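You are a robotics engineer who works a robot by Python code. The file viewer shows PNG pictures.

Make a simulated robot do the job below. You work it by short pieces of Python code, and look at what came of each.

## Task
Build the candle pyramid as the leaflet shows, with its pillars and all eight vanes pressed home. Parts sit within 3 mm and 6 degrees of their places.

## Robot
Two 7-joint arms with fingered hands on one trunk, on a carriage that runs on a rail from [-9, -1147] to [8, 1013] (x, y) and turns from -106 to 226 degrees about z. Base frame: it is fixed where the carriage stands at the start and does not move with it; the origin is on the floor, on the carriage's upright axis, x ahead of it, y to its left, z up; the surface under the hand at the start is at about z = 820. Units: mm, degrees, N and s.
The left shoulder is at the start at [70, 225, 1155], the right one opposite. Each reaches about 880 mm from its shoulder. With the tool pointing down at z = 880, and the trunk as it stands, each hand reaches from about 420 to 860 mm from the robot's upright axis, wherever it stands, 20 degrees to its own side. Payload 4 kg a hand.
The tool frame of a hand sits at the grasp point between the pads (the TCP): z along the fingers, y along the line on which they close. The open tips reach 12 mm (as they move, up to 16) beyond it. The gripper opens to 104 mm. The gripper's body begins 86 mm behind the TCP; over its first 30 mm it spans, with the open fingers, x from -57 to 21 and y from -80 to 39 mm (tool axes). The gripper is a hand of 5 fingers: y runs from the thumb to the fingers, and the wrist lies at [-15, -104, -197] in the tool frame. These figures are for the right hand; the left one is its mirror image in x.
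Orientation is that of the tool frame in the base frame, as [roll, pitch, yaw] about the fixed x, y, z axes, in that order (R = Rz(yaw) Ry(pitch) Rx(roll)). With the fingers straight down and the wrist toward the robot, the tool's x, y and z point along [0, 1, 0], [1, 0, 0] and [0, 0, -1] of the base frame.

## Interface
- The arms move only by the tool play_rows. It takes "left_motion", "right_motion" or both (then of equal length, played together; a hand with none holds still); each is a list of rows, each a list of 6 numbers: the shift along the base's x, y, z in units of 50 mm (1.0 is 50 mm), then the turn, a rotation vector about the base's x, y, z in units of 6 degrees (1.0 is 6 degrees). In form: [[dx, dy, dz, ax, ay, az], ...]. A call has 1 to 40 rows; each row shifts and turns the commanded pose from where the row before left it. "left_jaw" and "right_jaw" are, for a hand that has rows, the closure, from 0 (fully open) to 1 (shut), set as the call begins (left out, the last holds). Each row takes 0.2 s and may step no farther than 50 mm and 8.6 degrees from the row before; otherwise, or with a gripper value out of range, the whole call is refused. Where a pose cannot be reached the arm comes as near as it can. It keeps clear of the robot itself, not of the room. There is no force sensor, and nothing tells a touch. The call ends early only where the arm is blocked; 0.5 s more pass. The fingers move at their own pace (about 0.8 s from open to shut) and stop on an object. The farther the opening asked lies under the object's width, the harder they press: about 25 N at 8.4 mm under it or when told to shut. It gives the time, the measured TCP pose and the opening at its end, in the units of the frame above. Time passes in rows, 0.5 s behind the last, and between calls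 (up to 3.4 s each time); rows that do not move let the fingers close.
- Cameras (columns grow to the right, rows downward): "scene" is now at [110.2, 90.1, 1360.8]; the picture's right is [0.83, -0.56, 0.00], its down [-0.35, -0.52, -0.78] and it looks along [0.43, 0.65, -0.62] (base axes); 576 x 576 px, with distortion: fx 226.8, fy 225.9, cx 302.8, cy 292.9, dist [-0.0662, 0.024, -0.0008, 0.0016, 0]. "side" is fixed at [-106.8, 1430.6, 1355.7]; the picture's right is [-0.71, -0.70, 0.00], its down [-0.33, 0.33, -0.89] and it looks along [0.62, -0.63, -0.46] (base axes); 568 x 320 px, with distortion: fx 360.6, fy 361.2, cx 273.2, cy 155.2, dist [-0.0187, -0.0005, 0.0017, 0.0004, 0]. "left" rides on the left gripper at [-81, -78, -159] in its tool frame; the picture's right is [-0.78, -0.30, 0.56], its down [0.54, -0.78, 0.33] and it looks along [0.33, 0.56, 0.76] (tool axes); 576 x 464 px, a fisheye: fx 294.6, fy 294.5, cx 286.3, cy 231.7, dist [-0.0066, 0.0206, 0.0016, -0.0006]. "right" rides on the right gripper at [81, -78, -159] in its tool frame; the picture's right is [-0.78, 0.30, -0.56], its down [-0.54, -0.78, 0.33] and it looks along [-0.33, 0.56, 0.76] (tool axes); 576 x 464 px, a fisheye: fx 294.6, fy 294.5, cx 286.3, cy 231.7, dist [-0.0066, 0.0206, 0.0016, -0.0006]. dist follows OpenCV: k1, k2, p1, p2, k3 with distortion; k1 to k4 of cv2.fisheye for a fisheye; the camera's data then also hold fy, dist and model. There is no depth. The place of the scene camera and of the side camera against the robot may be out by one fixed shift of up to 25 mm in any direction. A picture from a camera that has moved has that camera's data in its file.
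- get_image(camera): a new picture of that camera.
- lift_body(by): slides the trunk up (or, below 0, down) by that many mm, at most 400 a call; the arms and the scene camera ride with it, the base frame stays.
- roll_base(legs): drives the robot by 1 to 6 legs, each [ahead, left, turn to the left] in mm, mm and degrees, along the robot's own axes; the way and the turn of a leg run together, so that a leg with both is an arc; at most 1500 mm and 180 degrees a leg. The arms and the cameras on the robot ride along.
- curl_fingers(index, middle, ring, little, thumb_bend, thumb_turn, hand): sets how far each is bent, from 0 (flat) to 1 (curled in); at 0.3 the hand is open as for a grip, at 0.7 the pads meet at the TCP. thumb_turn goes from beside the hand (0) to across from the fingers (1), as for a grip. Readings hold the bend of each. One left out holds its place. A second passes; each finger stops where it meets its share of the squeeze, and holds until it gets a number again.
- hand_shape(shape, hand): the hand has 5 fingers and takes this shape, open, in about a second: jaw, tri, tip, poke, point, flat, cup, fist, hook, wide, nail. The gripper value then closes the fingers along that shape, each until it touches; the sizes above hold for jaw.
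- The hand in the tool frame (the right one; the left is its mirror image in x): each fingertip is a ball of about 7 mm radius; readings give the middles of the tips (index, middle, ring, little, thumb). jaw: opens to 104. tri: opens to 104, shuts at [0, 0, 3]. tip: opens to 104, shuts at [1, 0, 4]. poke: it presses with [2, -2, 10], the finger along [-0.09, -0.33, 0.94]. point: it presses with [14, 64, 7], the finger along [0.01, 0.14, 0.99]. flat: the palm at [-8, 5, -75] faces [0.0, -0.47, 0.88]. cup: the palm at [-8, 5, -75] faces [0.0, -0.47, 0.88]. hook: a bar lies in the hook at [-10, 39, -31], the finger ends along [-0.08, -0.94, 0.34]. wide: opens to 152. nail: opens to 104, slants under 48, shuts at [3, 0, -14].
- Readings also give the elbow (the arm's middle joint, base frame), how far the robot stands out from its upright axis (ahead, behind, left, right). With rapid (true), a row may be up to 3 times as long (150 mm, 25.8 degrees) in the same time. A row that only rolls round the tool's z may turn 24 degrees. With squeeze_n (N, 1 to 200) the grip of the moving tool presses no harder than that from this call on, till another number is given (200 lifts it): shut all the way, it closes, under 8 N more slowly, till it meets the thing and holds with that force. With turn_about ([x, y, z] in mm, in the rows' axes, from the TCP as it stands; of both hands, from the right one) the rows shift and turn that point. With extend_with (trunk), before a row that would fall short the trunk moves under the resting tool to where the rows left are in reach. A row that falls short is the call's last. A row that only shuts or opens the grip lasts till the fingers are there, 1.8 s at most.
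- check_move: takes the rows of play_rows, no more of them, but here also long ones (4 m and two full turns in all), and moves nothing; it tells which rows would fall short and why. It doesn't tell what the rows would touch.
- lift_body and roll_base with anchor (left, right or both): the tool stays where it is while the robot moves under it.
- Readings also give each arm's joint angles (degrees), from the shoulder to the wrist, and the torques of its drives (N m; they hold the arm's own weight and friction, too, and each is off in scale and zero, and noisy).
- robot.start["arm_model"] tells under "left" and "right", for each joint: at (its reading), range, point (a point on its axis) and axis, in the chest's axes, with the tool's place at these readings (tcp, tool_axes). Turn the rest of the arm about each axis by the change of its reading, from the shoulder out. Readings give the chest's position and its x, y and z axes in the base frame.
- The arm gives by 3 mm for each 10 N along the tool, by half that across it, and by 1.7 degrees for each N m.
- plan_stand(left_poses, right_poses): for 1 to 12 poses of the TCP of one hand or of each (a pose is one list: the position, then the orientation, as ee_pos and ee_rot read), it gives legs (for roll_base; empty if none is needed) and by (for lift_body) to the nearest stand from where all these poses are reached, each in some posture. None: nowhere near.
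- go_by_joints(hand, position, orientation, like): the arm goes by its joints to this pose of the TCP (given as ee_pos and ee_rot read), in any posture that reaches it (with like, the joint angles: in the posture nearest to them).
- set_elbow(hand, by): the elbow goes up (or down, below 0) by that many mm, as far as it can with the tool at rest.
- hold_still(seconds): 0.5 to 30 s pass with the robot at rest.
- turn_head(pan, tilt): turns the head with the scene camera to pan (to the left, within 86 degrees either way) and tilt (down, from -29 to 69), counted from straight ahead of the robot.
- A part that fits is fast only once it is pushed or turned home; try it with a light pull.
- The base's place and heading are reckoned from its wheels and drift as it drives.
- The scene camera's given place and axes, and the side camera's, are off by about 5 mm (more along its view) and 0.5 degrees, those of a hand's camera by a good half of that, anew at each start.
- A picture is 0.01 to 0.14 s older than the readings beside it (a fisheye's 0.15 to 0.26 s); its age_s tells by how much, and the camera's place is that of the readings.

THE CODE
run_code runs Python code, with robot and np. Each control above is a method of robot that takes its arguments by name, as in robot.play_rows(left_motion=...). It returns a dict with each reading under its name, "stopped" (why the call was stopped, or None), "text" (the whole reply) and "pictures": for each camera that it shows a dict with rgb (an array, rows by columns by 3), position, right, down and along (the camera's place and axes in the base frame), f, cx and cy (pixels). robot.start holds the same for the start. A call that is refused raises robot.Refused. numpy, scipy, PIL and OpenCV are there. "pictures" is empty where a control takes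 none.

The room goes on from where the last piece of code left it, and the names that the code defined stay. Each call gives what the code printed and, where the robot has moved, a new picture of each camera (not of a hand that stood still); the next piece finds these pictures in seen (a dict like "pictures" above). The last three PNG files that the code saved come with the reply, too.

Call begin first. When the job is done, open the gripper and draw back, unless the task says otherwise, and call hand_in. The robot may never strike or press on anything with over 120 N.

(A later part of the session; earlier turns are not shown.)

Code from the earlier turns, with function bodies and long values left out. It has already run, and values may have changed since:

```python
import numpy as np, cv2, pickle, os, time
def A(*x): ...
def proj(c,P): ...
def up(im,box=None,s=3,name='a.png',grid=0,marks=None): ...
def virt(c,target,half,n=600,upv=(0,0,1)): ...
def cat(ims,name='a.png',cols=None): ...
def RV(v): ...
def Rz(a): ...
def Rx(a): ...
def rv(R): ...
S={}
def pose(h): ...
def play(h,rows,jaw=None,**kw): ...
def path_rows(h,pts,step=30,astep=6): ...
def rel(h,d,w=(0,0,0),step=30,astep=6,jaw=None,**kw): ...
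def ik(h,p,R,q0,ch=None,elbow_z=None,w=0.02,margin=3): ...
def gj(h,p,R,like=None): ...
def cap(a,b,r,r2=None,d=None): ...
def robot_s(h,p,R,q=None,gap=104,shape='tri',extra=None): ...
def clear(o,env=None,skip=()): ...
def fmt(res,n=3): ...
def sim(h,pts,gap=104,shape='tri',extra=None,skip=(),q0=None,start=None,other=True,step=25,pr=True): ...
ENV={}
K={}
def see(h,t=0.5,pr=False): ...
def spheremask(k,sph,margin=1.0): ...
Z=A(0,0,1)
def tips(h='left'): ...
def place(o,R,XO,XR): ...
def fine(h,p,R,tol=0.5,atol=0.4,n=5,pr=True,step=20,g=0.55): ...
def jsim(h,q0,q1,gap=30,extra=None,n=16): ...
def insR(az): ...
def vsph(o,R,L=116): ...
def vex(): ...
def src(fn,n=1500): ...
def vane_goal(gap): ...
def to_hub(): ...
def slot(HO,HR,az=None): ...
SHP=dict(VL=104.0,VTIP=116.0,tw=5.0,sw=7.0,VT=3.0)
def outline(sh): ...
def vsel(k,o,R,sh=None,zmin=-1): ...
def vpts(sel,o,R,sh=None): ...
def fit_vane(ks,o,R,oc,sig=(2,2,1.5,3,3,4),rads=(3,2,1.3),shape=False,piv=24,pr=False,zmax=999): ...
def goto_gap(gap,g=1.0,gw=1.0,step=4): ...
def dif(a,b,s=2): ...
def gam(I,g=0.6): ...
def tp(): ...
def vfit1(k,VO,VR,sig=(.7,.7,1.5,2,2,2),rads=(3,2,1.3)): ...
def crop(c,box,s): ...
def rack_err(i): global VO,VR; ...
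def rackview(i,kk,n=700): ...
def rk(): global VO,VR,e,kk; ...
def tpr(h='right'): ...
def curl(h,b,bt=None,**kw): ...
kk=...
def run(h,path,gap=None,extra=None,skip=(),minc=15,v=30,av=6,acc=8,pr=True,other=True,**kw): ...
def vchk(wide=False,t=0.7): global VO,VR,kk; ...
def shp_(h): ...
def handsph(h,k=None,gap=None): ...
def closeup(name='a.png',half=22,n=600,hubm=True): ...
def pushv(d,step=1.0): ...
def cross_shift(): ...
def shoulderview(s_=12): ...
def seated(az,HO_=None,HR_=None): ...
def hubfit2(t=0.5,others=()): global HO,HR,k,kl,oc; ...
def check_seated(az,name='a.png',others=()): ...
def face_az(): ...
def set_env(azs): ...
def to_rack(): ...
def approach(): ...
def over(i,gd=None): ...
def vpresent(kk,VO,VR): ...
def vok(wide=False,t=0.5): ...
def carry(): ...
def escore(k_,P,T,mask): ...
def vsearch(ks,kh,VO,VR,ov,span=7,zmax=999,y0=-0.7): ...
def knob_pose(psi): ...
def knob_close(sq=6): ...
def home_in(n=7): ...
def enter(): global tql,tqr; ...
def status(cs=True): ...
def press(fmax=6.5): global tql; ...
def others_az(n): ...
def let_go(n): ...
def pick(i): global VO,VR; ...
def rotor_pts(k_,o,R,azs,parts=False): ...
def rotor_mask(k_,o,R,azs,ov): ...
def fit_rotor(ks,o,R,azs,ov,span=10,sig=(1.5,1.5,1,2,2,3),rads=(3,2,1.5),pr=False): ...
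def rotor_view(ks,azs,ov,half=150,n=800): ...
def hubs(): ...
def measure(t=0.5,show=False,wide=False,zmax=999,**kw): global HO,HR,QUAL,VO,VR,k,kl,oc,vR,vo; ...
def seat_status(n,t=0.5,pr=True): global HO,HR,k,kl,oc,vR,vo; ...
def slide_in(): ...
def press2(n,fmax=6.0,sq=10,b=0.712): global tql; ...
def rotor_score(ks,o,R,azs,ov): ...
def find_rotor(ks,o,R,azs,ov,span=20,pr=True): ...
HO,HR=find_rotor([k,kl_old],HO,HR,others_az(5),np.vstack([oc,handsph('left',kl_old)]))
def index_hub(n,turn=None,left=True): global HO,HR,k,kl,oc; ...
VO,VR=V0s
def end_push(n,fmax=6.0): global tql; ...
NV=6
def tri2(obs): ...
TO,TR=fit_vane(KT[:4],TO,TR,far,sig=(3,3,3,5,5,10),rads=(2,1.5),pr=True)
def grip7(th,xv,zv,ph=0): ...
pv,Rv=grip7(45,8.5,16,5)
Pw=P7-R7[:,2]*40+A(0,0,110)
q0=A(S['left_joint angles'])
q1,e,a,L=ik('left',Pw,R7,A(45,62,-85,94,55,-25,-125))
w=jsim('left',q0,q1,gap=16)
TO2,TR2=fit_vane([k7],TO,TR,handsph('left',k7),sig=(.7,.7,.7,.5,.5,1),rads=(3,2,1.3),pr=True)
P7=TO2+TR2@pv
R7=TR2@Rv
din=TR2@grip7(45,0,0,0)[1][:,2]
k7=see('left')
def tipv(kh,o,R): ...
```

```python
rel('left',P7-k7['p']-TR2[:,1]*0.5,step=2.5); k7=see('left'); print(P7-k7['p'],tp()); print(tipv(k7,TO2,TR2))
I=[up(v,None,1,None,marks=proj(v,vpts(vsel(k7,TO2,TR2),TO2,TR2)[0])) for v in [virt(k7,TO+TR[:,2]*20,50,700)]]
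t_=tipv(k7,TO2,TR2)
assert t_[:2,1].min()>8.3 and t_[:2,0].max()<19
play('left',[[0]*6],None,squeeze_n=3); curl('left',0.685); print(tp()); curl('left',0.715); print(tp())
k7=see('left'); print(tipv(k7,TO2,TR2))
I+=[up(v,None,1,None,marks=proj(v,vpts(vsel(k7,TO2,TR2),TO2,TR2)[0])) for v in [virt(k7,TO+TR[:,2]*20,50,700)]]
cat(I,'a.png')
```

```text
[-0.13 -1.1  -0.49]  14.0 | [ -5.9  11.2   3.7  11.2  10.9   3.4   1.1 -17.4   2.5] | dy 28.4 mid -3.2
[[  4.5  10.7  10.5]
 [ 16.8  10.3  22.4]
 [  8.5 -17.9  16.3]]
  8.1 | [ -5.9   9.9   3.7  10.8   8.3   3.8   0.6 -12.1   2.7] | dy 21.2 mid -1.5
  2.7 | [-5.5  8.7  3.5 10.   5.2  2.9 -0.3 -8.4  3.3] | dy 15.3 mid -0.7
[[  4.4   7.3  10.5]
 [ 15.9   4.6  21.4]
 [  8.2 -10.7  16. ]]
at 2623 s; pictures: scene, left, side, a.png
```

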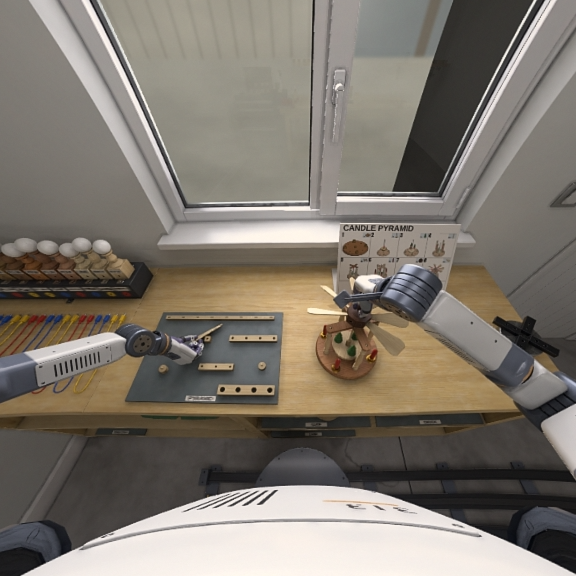

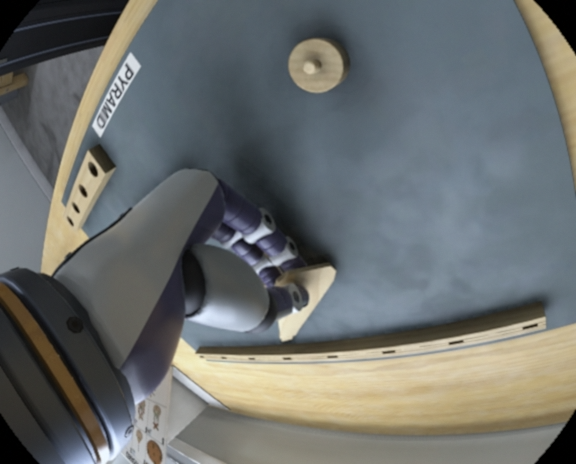

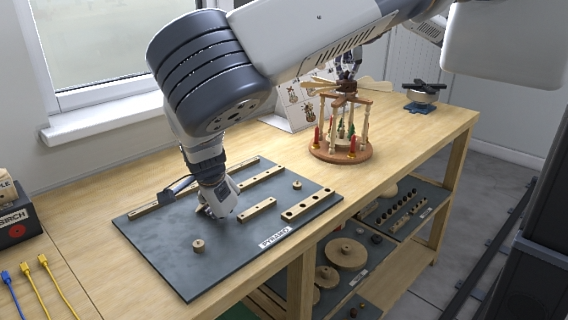

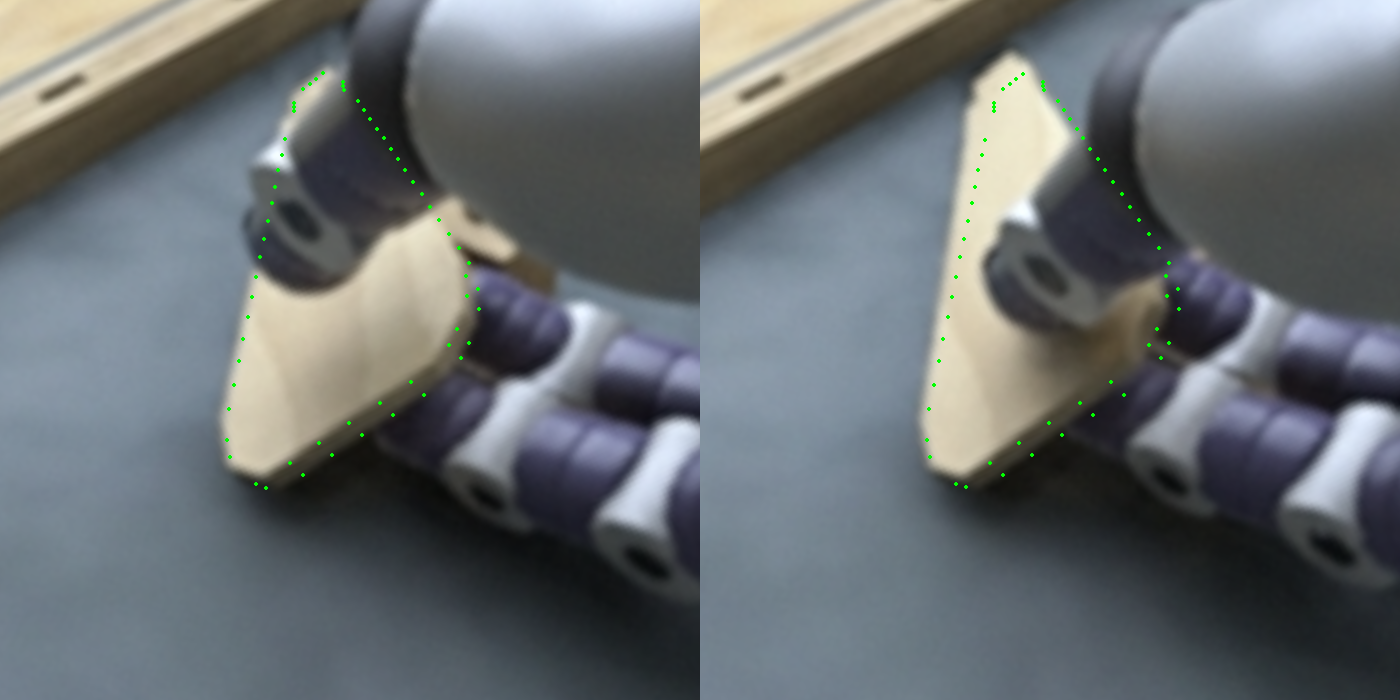

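```python
for n in ['vchk','vfit1']: src(n)
ENV.pop('tv',None)
def vsearch(ks,kh,VO,VR,ov,span=7,zmax=999,y0=-0.7):
    g=VR.T@(A(0,y0,3.5)-VO); g[1]=0; c=VO+VR@g; c[1]=0.5*(c[1]+y0); R0=kh['R']; sels=[];ms=[]
    o=kh['p']+R0@(c-VR@g); P0=outline(SHP)[0]
    for k_ in ks:
        i,sg=vsel(k_,o,R0@VR); m=P0[i,2]<zmax; sel=(i[m],sg[m]); P,T=vpts(sel,o,R0@VR); sels.append(sel); ms.append(spheremask(k_,ov,0.5)(proj(k_,P),P))
    res=[]
    for a in np.arange(-span,span+.01,0.5):
        for b in np.arange(-span*.7,span*.7+.01,0.5):
            Rr=VR@RV(A(a,b,0)); o=kh['p']+R0@(c-Rr@g)
            res.append((sum(escore(k_,*vpts(sel,o,R0@Rr),m) for k_,sel,m in zip(ks,sels,ms)),a,b))
    res.sort(reverse=True); sc,a,b=res[0]; alt=[r for r in res if np.hypot(r[1]-a,r[2]-b)>2][0]
    Rr=VR@RV(A(a,b,0)); return c-Rr@g,Rr,sc/alt[0]
def v1(span=5,t=0.5):
    global VO,VR,kk
    kk=see('left',t); ov=handsph('left',kk)
    VO,VR,q_=vsearch([kk],kk,VO,VR,ov,span=span)
    o,R=fit_vane([kk],kk['p']+kk['R']@VO,kk['R']@VR,ov,sig=(.7,.5,.7,1.5,1.5,3),rads=(2.5,1.8,1.3),piv=17)
    VO,VR=kk['R'].T@(o-kk['p']),kk['R'].T@R
    print(tp(),'|',np.round(VO,1),'axis',np.round(VR[:,2],3),'n',np.round(VR[:,1],3))
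    v=virt(kk,o+R[:,2]*30,50,600,upv=-kk['R'][:,1]); return up(v,None,1,None,marks=proj(v,vpts(vsel(kk,o,R),o,R)[0]))
VO,VR=k7['R'].T@(TO2-k7['p']),k7['R'].T@TR2; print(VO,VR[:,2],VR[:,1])
I=[v1(6,0)]
rel('left',(0,0,6),step=2); I.append(v1()); rel('left',(0,0,25),step=4); I.append(v1()); cat(I,'a.png')
```

```text
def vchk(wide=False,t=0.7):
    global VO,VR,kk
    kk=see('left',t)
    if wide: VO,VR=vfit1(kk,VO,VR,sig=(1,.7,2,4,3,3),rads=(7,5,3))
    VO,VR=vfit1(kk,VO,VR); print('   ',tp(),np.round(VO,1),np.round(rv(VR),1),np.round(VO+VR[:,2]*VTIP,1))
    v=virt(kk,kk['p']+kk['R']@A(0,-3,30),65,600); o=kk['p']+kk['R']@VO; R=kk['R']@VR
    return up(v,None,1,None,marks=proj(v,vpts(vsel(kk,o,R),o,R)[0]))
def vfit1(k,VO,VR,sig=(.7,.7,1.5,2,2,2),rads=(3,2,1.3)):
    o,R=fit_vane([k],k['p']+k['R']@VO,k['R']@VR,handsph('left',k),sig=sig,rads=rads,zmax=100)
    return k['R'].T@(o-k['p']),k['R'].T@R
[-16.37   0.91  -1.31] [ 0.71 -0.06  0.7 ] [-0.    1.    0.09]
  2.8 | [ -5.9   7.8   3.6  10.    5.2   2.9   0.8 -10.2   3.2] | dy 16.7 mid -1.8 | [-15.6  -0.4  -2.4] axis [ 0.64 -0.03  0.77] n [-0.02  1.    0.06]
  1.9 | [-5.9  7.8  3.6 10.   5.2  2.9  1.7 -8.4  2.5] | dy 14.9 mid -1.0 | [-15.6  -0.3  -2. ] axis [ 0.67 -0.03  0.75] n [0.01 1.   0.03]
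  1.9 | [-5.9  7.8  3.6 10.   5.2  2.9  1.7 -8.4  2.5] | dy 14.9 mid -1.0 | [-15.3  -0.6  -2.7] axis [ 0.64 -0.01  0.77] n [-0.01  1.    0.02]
at 2627 s; pictures: scene, left, side, a.png
```

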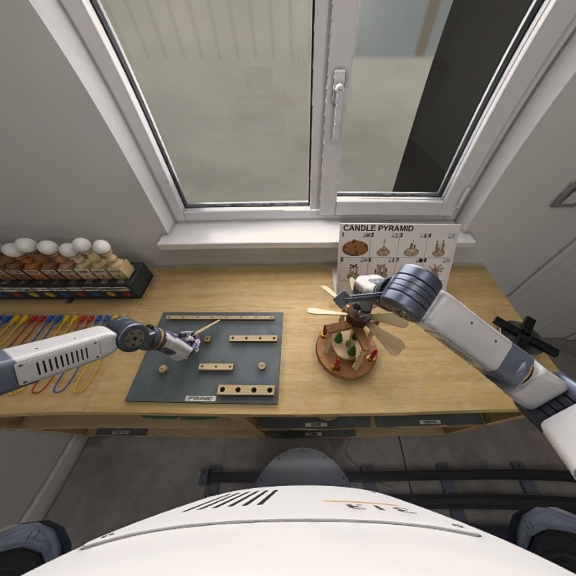

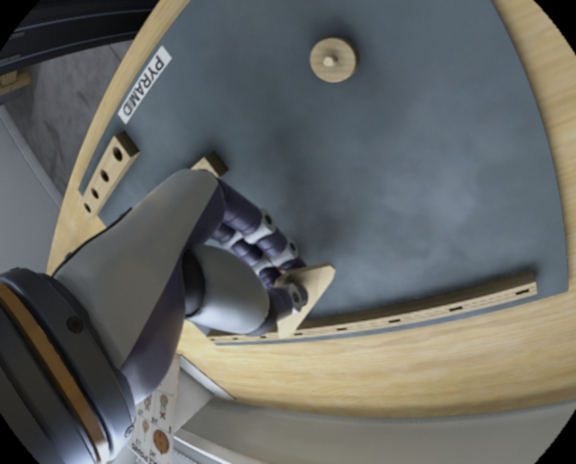

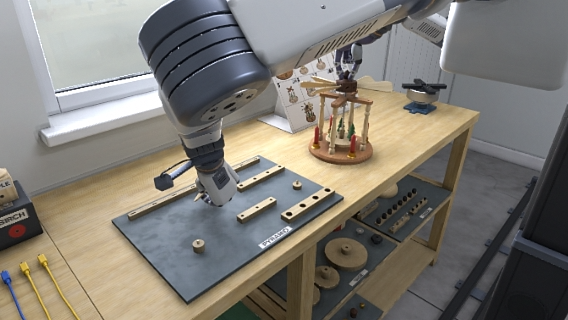

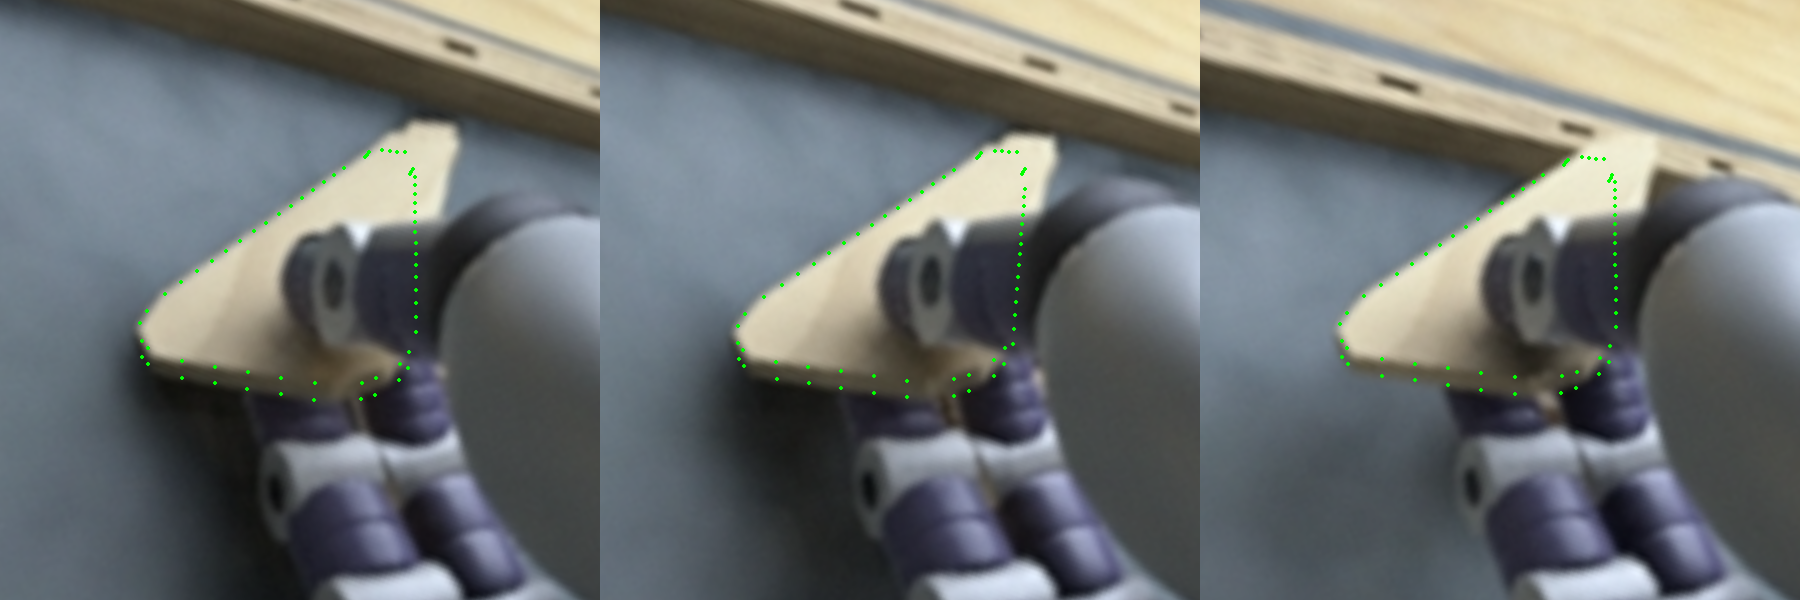

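```python
def lmask(kk_):
    """the real thumb, tighter than the clearance model"""
    t_=tips('left').reshape(3,3)[2]
    s_=np.vstack([cap(t_,t_+A(0,-5,-14),7.5,9),cap(t_+A(0,-5,-14),t_+A(0,-14,-34),9,10),cap(t_+A(0,-14,-36),A(0,-38,-85),13,21)])
    return np.c_[s_[:,:3]@kk_['R'].T+kk_['p'],s_[:,3]]
def v1(span=5,t=0.5):
    global VO,VR,kk
    kk=see('left',t); ov=lmask(kk)
    VO,VR,q_=vsearch([kk],kk,VO,VR,ov,span=span)
    o,R=fit_vane([kk],kk['p']+kk['R']@VO,kk['R']@VR,ov,sig=(.7,.5,.7,1.5,1.5,3),rads=(2.5,1.8,1.3),piv=17)
    VO,VR=kk['R'].T@(o-kk['p']),kk['R'].T@R
    print(tp(),'|',np.round(VO,1),'axis',np.round(VR[:,2],3),'n',np.round(VR[:,1],3))
    P=vpts(vsel(kk,o,R),o,R)[0]; P=P[spheremask(kk,ov,0.5)(None,P)]
    v=virt(kk,o+R[:,2]*30,50,600,upv=-kk['R'][:,1]); return up(v,None,1,None,marks=proj(v,P))
VO,VR=k7['R'].T@(TO2-k7['p'])+A(0,-1.2,0),k7['R'].T@TR2@RV(A(1.5,0,0))
cat([v1(6,0),v1(3,0)],'a.png')
# the vane is symmetric: use the frame turned half round, so that the thumb is on top at the hub
VRf=VR@Rz(180)
for az in (130,120,110):
    Q=insR(az); o_=A(478.5,541,1032)+Rz(az)@A(134.3,0,0); p,R=place(o_,Q,VO,VRf)
    print(az); sim('left',[(p,R)],gap=2,extra=vex(),q0=A(70,20,-100,120,35,-70,-70),start=(p+A(0,20,5),R),skip=('hub','V5'))
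```

```text
1.9 | [-5.9  7.8  3.6 10.   5.2  2.9  1.7 -8.4  2.5] | dy 14.9 mid -1.0 | [-16.3  -0.2  -1.3] axis [ 0.71 -0.07  0.7 ] n [0.06 1.   0.04]
  1.9 | [-5.9  7.8  3.6 10.   5.2  2.9  1.7 -8.4  2.5] | dy 14.9 mid -1.0 | [-16.3  -0.1  -1. ] axis [ 0.71 -0.07  0.7 ] n [0.06 1.   0.04]
130
[ 393.  628. 1037.] q [  66.   13. -102.  124.   31.  -82.  -60.] mg 20  elb [ 381.  980. 1229.] | held-shaft 11; held-V0 14; held-other.thumb 19
120
[ 409.  642. 1037.] q [  70.   20. -103.  125.   34.  -71.  -72.] mg 19  elb [ 379. 1022. 1250.] | held-V0 9; held-shaft 11; held-other.thumb 20
110
[ 428.  652. 1037.] q [  74.   26. -104.  124.   41.  -60.  -86.] mg 20  elb [ 375. 1055. 1274.] | held-V0 5; held-shaft 11; held-P3 21
at 2627 s; pictures: a.png
```

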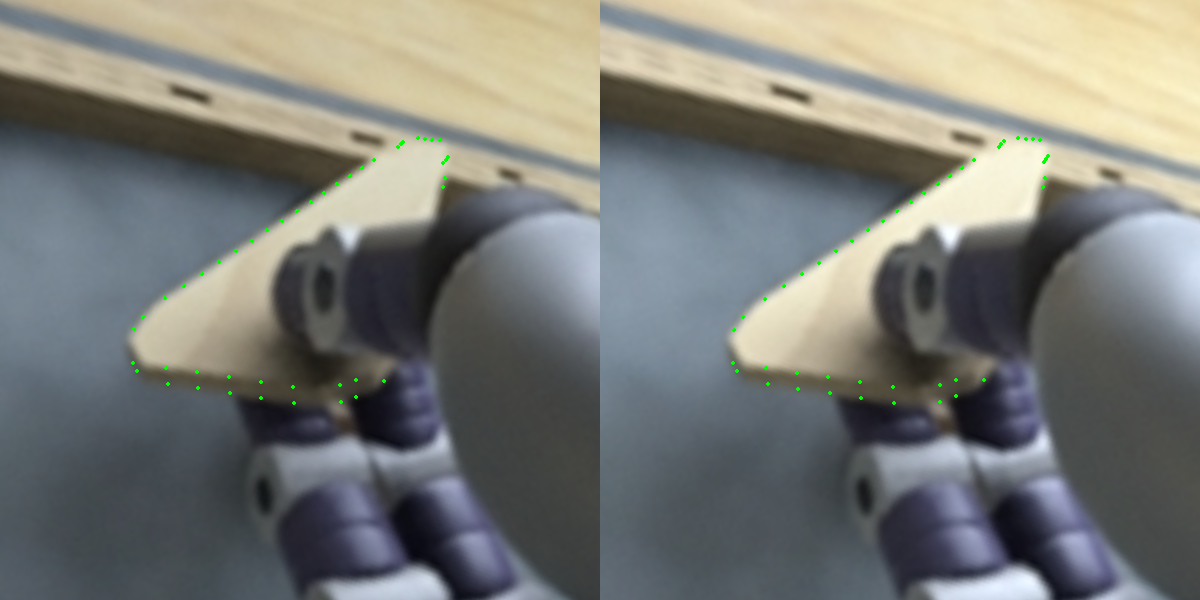

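```python
VR=VRf
k=see('right'); HO,HR=fit_rotor([k],HO,HR,others_az(NV),handsph('right',k),span=3); print(hubs()); set_env(others_az(NV))
p,R=pose('left'); pg,Rg=vane_goal(22); s,Q=slot(HO,HR); t_=np.cross(Z,-Q[:,2])
path=[(A(p[0]-10,p[1],1000),R),(A(450,900,1060),Rg),(A(400,740,1070),Rg),(vane_goal(40)[0]+A(0,0,20),Rg),(pg,Rg)]
sim('left',path,gap=2,extra=vex())
r=robot.check_move(left_motion=path_rows('left',path,200,30)); print(r['text'][:600])
```

```text
hub [ 478.7  539.5 1046.9] tilt [ 2.8 -3.9] face 129.9
[ 492. 1046. 1000.] q [  54.   79.  -82.  112.   82.  -43. -144.] mg 25  elb [ 144. 1254. 1320.] | held-blk 45; fing-blk 51; held-tray 55
[ 450.  900. 1060.] q [  57.   67.  -81.  136.   49.  -63. -103.] mg 8  elb [ 203. 1229. 1287.] | held-blk 141; fing-blk 146; held-V0 151
[ 400.  740. 1070.] q [ 57.  33. -84. 137.  37. -89. -79.] mg 5  elb [ 322. 1093. 1206.] | held-V0 0; held-cross 68; held-P3 74
[ 362.  665. 1072.] q [ 55.  16. -88. 133.  33. -99. -70.] mg 7  elb [ 348.  997. 1178.] | held-V0 8; held-hub 36; held-other.thumb 44
[ 373.  651. 1051.] q [ 54.  15. -89. 128.  31. -95. -72.] mg 13  elb [ 346.  991. 1172.] | held-hub 14; held-V0 25; held-other.thumb 33
every row is in reach
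left fingertips at the last pose, as now bent (base frame): [[374.0, 654.0, 1041.0], [373.0, 638.0, 1047.0], [322.0, 637.0, 1093.0], [319.0, 628.0, 1101.0], [381.0, 651.0, 1057.0]]
at 2628 s; pictures: scene, side
```

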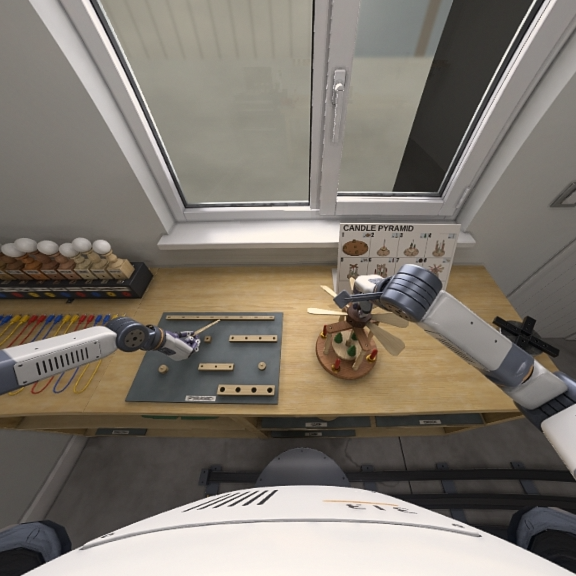

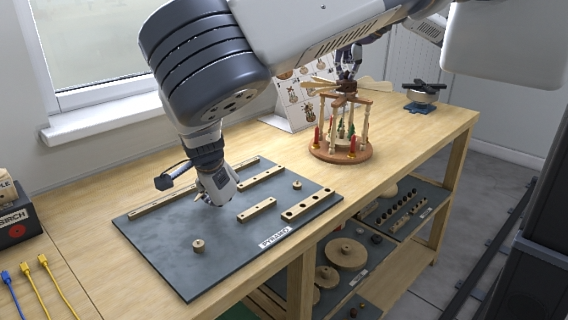

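```python
for zz,xx,dy in ((1105,490,0),(1115,500,-20),(1100,480,-35)):
    Rm=Rz(dy)@Rg
    path=[(A(p[0]+10,p[1],980),R),(A(xx+20,900,1070),Rm),(A(xx-10,780,zz),Rm),(A(410,680,zz),Rz(dy*.5)@Rg),(vane_goal(25)[0]+A(0,0,30),Rg),(pg,Rg)]
    print(zz,xx,dy); sim('left',path,gap=2,extra=vex())
```

```text
1105 490 0
[ 512. 1046.  980.] q [  54.   75.  -82.  106.   82.  -42. -146.] mg 24  elb [ 163. 1247. 1306.] | held-blk 47; fing-blk 51; held-tray 56
[ 510.  900. 1070.] q [  62.   62.  -79.  125.   57.  -62. -110.] mg 19  elb [ 233. 1214. 1287.] | held-blk 127; fing-blk 129; held-tray 142
[ 480.  780. 1105.] q [ 66.  41. -80. 130.  52. -79. -90.] mg 14  elb [ 320. 1135. 1262.] | held-V0 80; held-V1 83; fing-V0 91
[ 410.  680. 1105.] q [ 65.  20. -84. 131.  44. -93. -73.] mg 12  elb [ 370. 1025. 1231.] | wrist-other.cam 26; held-V0 32; palm-other.cam 33
[ 372.  653. 1081.] q [ 61.  14. -90. 131.  38. -96. -67.] mg 13  elb [ 369.  986. 1207.] | held-other.thumb 28; wrist-other.cam 28; held-hub 29
[ 373.  651. 1051.] q [ 59.  15. -93. 128.  33. -93. -68.] mg 14  elb [ 361.  991. 1195.] | held-hub 14; held-V0 25; held-other.thumb 29
1115 500 -20
[ 512. 1046.  980.] q [  54.   75.  -82.  106.   82.  -42. -146.] mg 24  elb [ 163. 1247. 1306.] | held-blk 47; fing-blk 51; held-tray 56
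[ 520.  900. 1070.] q [  64.   64.  -80.  119.   74.  -57. -143.] mg 25  elb [ 224. 1222. 1298.] | held-blk 127; fing-blk 129; held-tray 142
[ 490.  780. 1115.] q [  69.   48.  -79.  126.   66.  -69. -118.] mg 18  elb [ 303. 1162. 1283.] | held-V0 70; held-V1 79; fing-V0 105
[ 410.  680. 1115.] q [ 67.  24. -84. 133.  49. -87. -83.] mg 11  elb [ 368. 1047. 1247.] | wrist-other.cam 37; palm-other.cam 38; held-other.thumb 38
[ 372.  653. 1081.] q [ 62.  14. -90. 131.  38. -96. -67.] mg 11  elb [ 370.  986. 1209.] | held-other.thumb 28; held-hub 29; wrist-other.cam 33
[ 373.  651. 1051.] q [ 60.  15. -94. 128.  34. -93. -67.] mg 14  elb [ 362.  991. 1197.] | held-hub 14; held-V0 25; held-other.thumb 29
1100 480 -35
[ 512. 1046.  980.] q [  54.   75.  -82.  106.   82.  -42. -146.] mg 24  elb [ 163. 1247. 1306.] | held-blk 47; fing-blk 51; held-tray 56
[ 500.  900. 1070.] q [  64.   67.  -79.  117.   85.  -58. -165.] mg 7  elb [ 211. 1229. 1303.] | held-V0 124; held-blk 127; fing-blk 129
[ 470.  780. 1100.] q [  68.   51.  -80.  126.   73.  -65. -138.] mg 12  elb [ 286. 1178. 1283.] | held-V0 33; held-V1 91; fing-V0 101
[ 410.  680. 1100.] q [ 65.  28. -84. 132.  49. -82. -93.] mg 12  elb [ 356. 1065. 1239.] | held-V0 27; held-other.thumb 31; held-other.fing 42
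[ 372.  653. 1081.] q [ 60.  14. -89. 131.  37. -97. -68.] mg 11  elb [ 364.  986. 1199.] | held-other.thumb 27; held-hub 29; wrist-other.cam 38
[ 373.  651. 1051.] q [ 58.  15. -92. 128.  33. -94. -69.] mg 14  elb [ 356.  991. 1187.] | held-hub 14; held-V0 25; held-other.thumb 29
at 2628 s; pictures: none, as the robot has not moved
```

```python
zz,xx,dy=1115,500,-20; Rm=Rz(dy)@Rg
path=[(A(p[0]+10,p[1],980),R),(A(xx+20,900,1070),Rm),(A(xx-10,780,zz),Rm),(A(410,680,zz),Rz(dy*.5)@Rg),(vane_goal(25)[0]+A(0,0,30),Rg),(pg,Rg)]
I=[]
for i,leg in enumerate(path[:4]):
    run('left',[leg],gap=2,extra=vex(),minc=15,v=13,av=3,acc=3,pr=False); I.append(v1(3)); print(S['left_joint angles'])
    assert abs(VO[2]+1.2)<5
cat(I[1:],'b.png')
```

```text
1.9 | [-5.9  7.8  3.6 10.   5.2  2.9  1.7 -8.4  2.5] | dy 14.9 mid -1.0 | [-16.1  -0.1  -1.1] axis [ 0.71 -0.07  0.7 ] n [-0.06 -1.   -0.04]
[53.1, 74.7, -80.9, 105.8, 82.6, -42.4, -145.9]
  1.9 | [-5.9  7.8  3.6 10.   5.2  2.9  1.7 -8.4  2.5] | dy 14.9 mid -1.0 | [-16.4  -0.1  -0.8] axis [ 0.71 -0.07  0.7 ] n [-0.06 -1.   -0.04]
[64.9, 64.5, -80.2, 118.7, 75.5, -56.7, -143.0]
  1.9 | [-5.9  7.8  3.6 10.   5.2  2.9  1.7 -8.4  2.5] | dy 14.9 mid -1.0 | [-16.3   0.   -0.8] axis [ 0.71 -0.07  0.7 ] n [-0.06 -1.   -0.04]
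[69.8, 47.9, -80.1, 126.4, 65.5, -68.4, -118.2]
  1.9 | [-5.9  7.8  3.6 10.   5.2  2.9  1.7 -8.4  2.5] | dy 14.9 mid -1.0 | [-16.2   0.2  -0.6] axis [ 0.71 -0.07  0.7 ] n [-0.06 -1.   -0.04]
[68.2, 24.8, -84.3, 132.7, 49.7, -86.6, -83.2]
at 2642 s; pictures: scene, left, side, b.png
```

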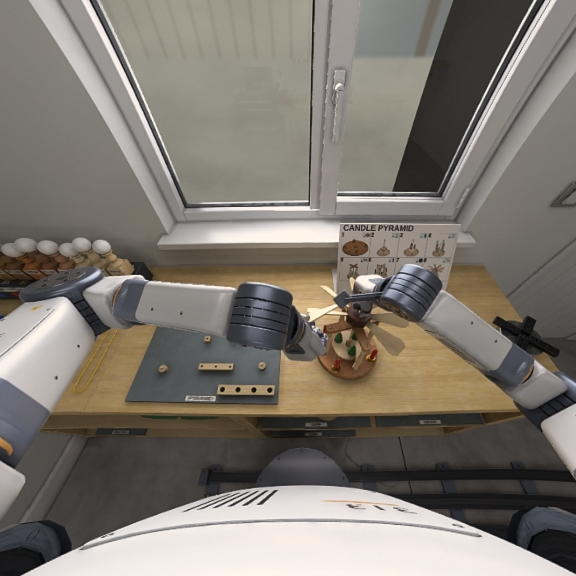

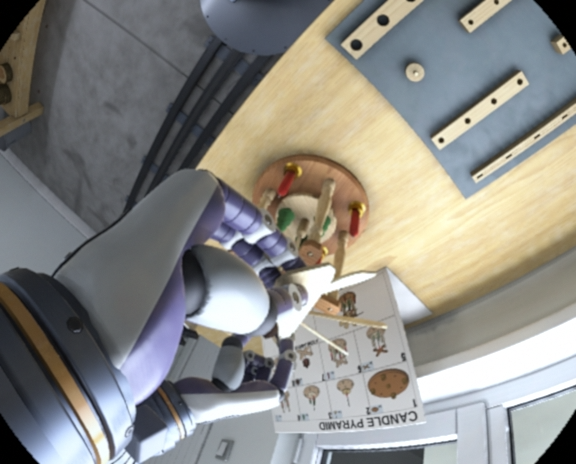

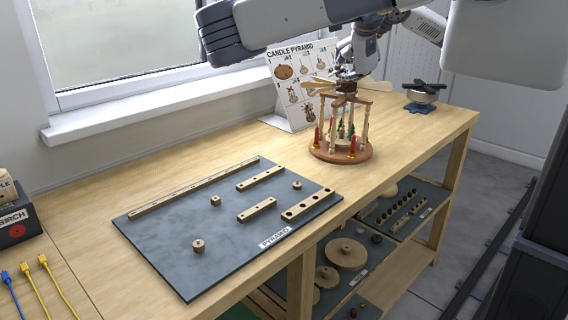

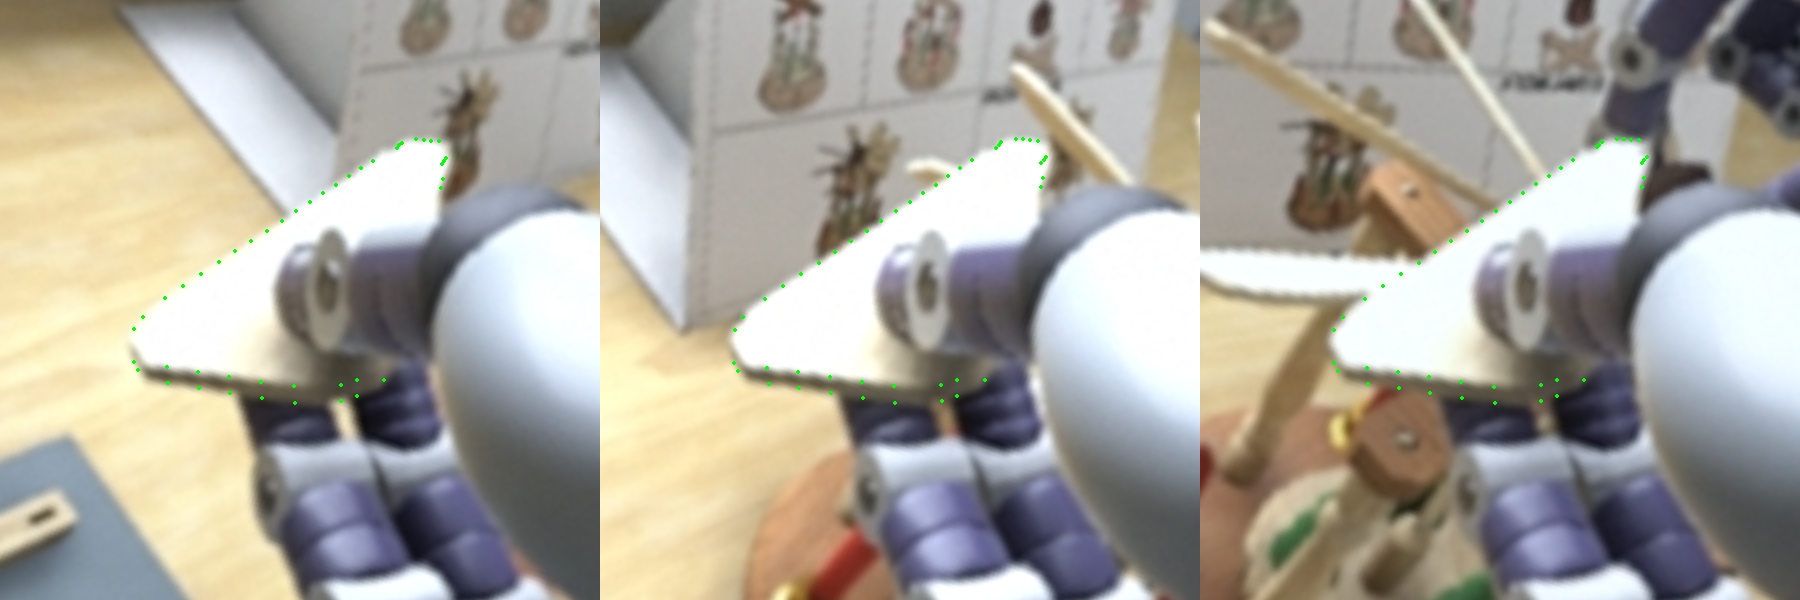

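```python
_handsph0=handsph
TIGHT=True
def handsph(h,k=None,gap=None):
    k=k or K[h]
    if h=='left' and TIGHT:
        o=robot_s(h,k['p'],k['R'],None,S[h+'_finger_gap'] if gap is None else gap,shp_(h)); return np.vstack([o[n] for n in('fing','palm','wrist')]+[lmask(k)])
    return _handsph0(h,k,gap)
pg,Rg=vane_goal(22)
run('left',[(vane_goal(25)[0]+A(0,0,30),Rg),(pg,Rg)],gap=2,extra=vex(),minc=10,v=10,av=3,acc=3,pr=False)
measure(); measure(0); closeup(); print(S['left_joint angles'])
```

```text
tip-slot [  0.56   0.43 -22.6 ] ang [0.1 0.3 0.4] q 1.03 | hand [-15.3   0.1  -1.6] [ 68.2  -5.3 164.3] | hub [ 478.8  539.4 1046.6] tilt [ 3.1 -4.2] face 130.0
tip-slot [  0.48   0.5  -22.59] ang [ 0.1  0.4 -0. ] q 1.04 | hand [-15.1   0.   -1.9] [ 67.9  -5.  164. ] | hub [ 478.9  539.3 1046.5] tilt [ 3.1 -4.2] face 130.0
[60.5, 14.8, -93.8, 128.6, 34.3, -92.2, -66.8]
at 2645 s; pictures: scene, left, side, a.png
```

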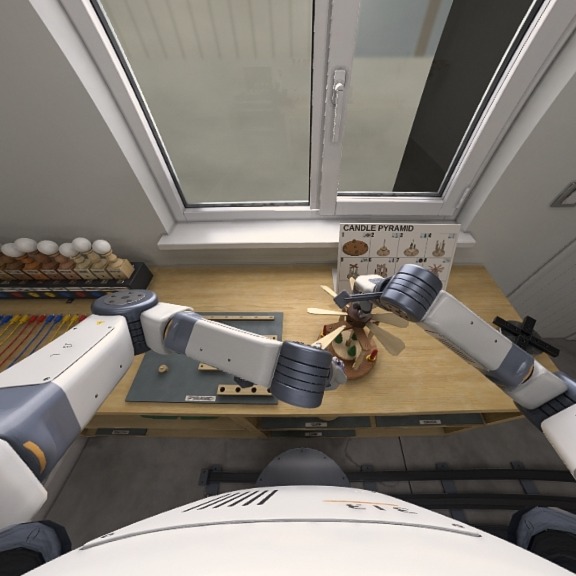

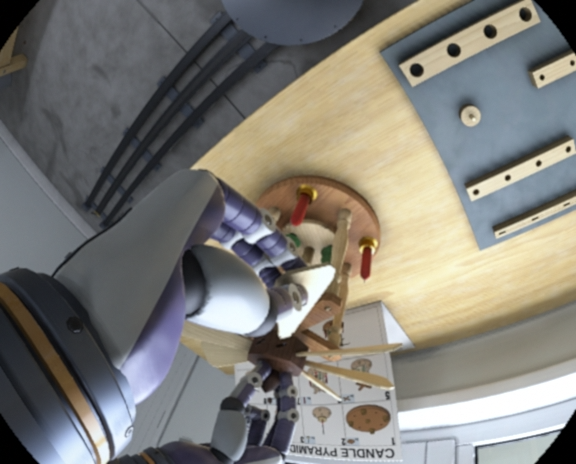

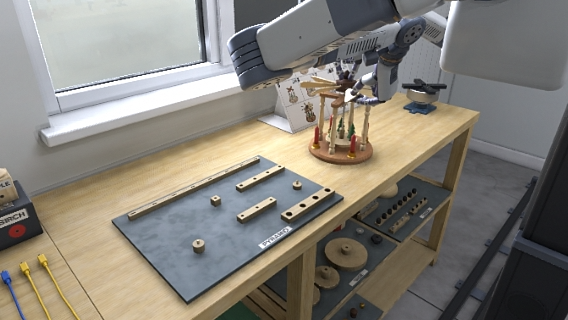

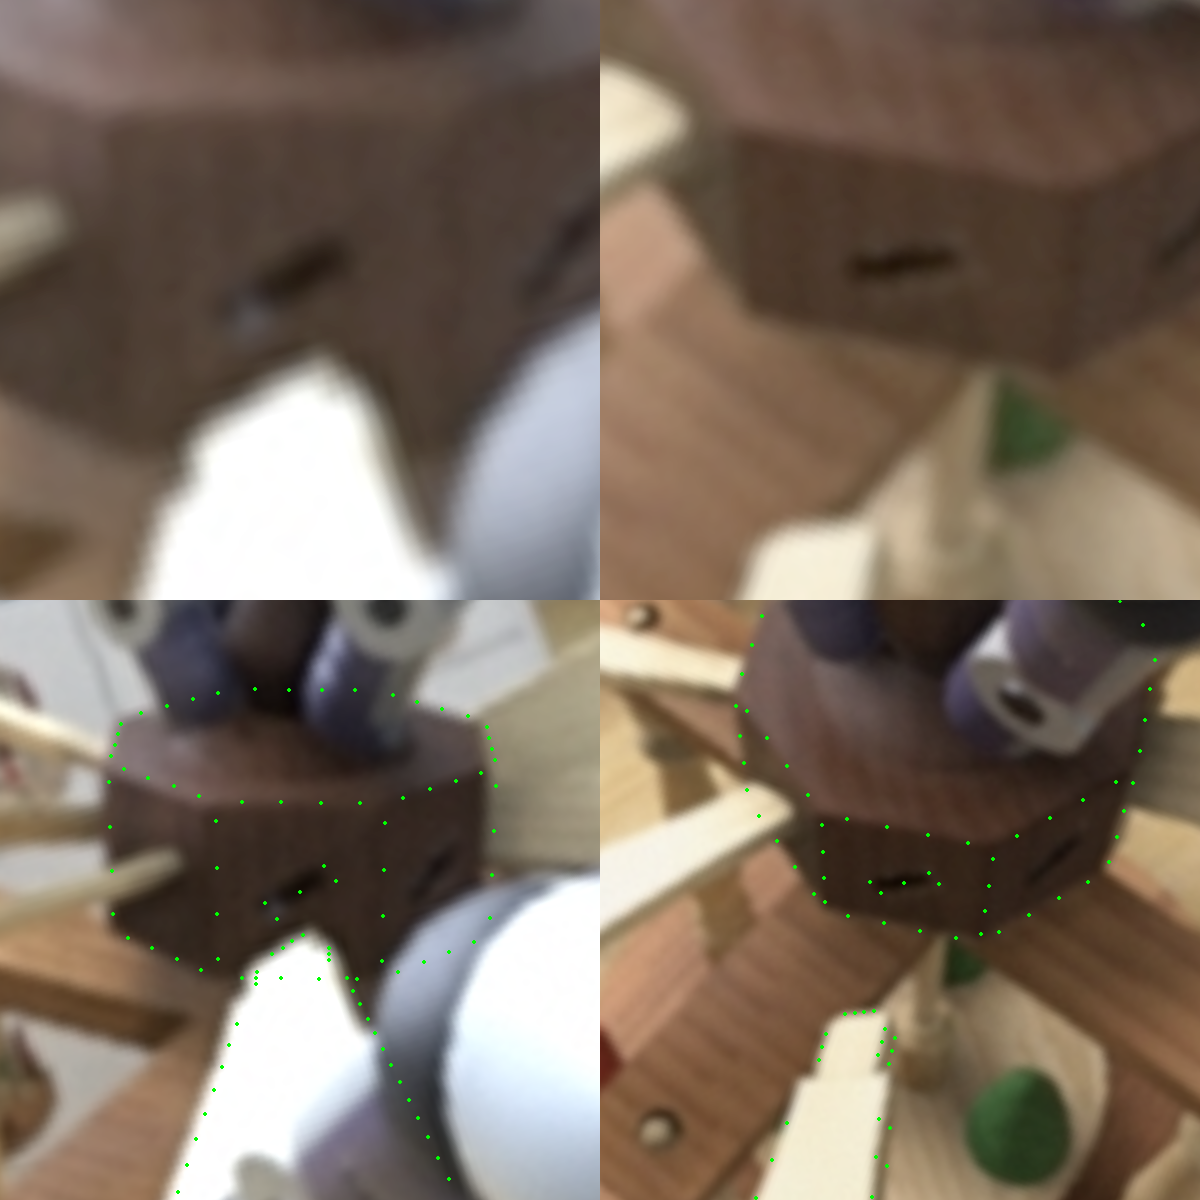

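```python
goto_gap(12); measure(); goto_gap(6,0.8,0.5); measure(); closeup()
```

```text
tip-slot [  0.06   0.55 -12.89] ang [-0.   0.4 -0.4] q 1.03 | hand [-15.2  -0.   -2.1] [ 67.6  -4.9 164.2] | hub [ 478.8  539.3 1046.6] tilt [ 3.1 -4.3] face 130.0
tip-slot [ 0.48  0.27 -5.92] ang [ 0.  -0.2  0.1] q 1.01 | hand [-15.1  -0.   -2. ] [ 67.7  -4.9 164.3] | hub [ 478.7  539.4 1046.8] tilt [ 3.  -4.3] face 130.0
at 2648 s; pictures: scene, left, side, a.png
```

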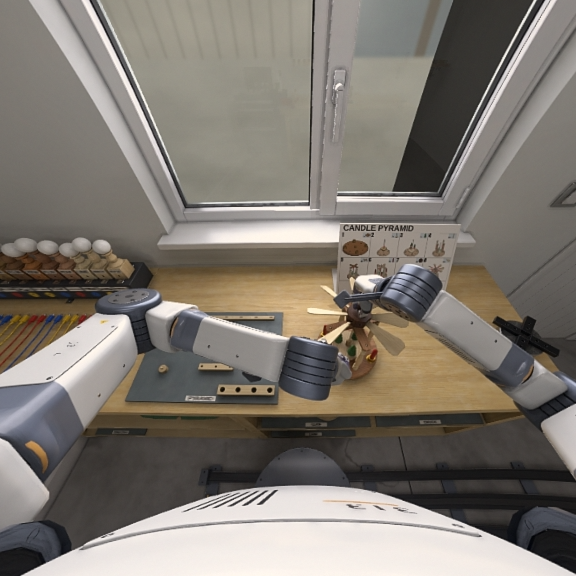

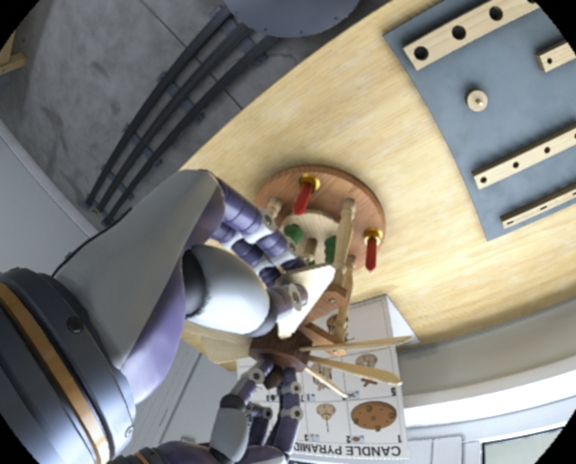

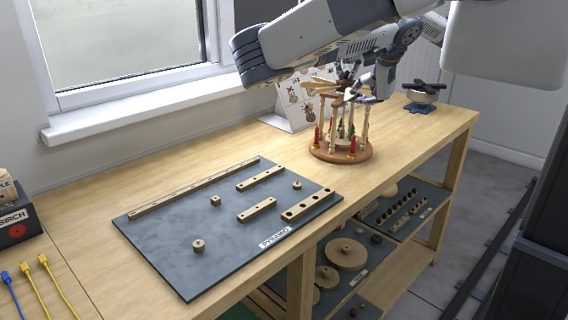

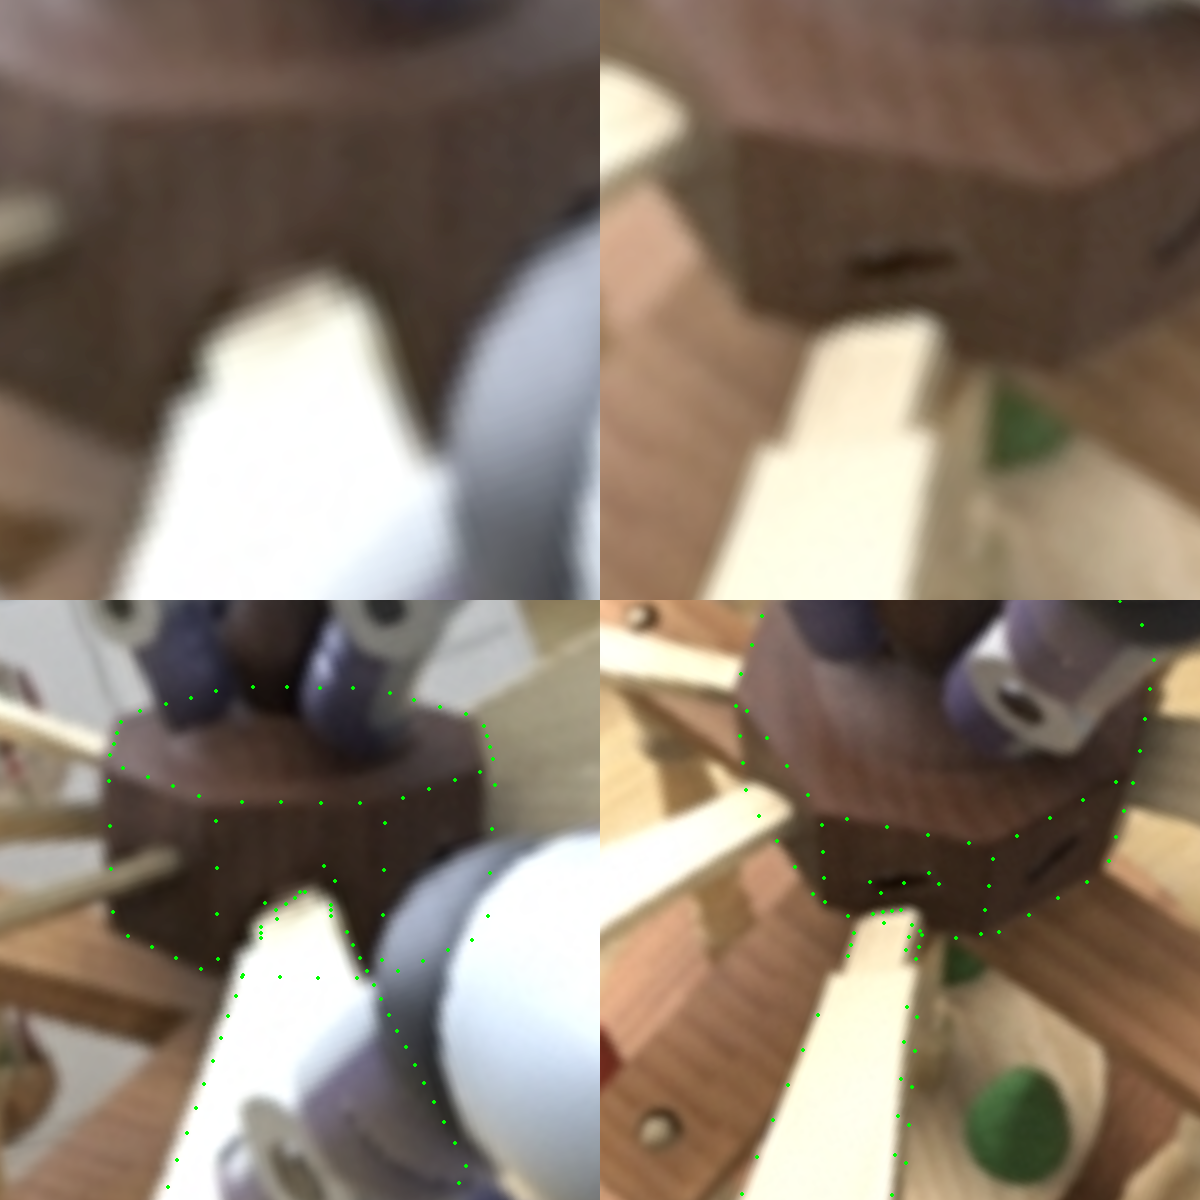

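```python
pushv(2.7,1.5); e,w=measure()
ok=home_in(); print(ok,tp())
if ok: e=slide_in()
else: closeup()
```

```text
tip-slot [-0.25  0.19 -2.64] ang [-0.1 -0.3  0.3] q 1.02 | hand [-15.    0.1  -1.8] [ 67.8  -5.1 164.3] | hub [ 478.7  539.3 1046.6] tilt [ 3.1 -4.2] face 130.0
True   1.9 | [-5.9  7.8  3.6 10.   5.2  2.9  1.7 -8.4  2.5] | dy 14.9 mid -1.0
tip-slot [ 0.36 -1.05  0.34] ang [ 0.1 -0.  -0.5] q 1.01 | hand [-16.    0.4  -2.9] [ 66.8  -4.6 163.8] | hub [ 479.1  539.3 1046.7] tilt [ 3.2 -4.2] face 130.3
-1.1272694801872278
at 2651 s; pictures: scene, left, side, b.png, a.png
```

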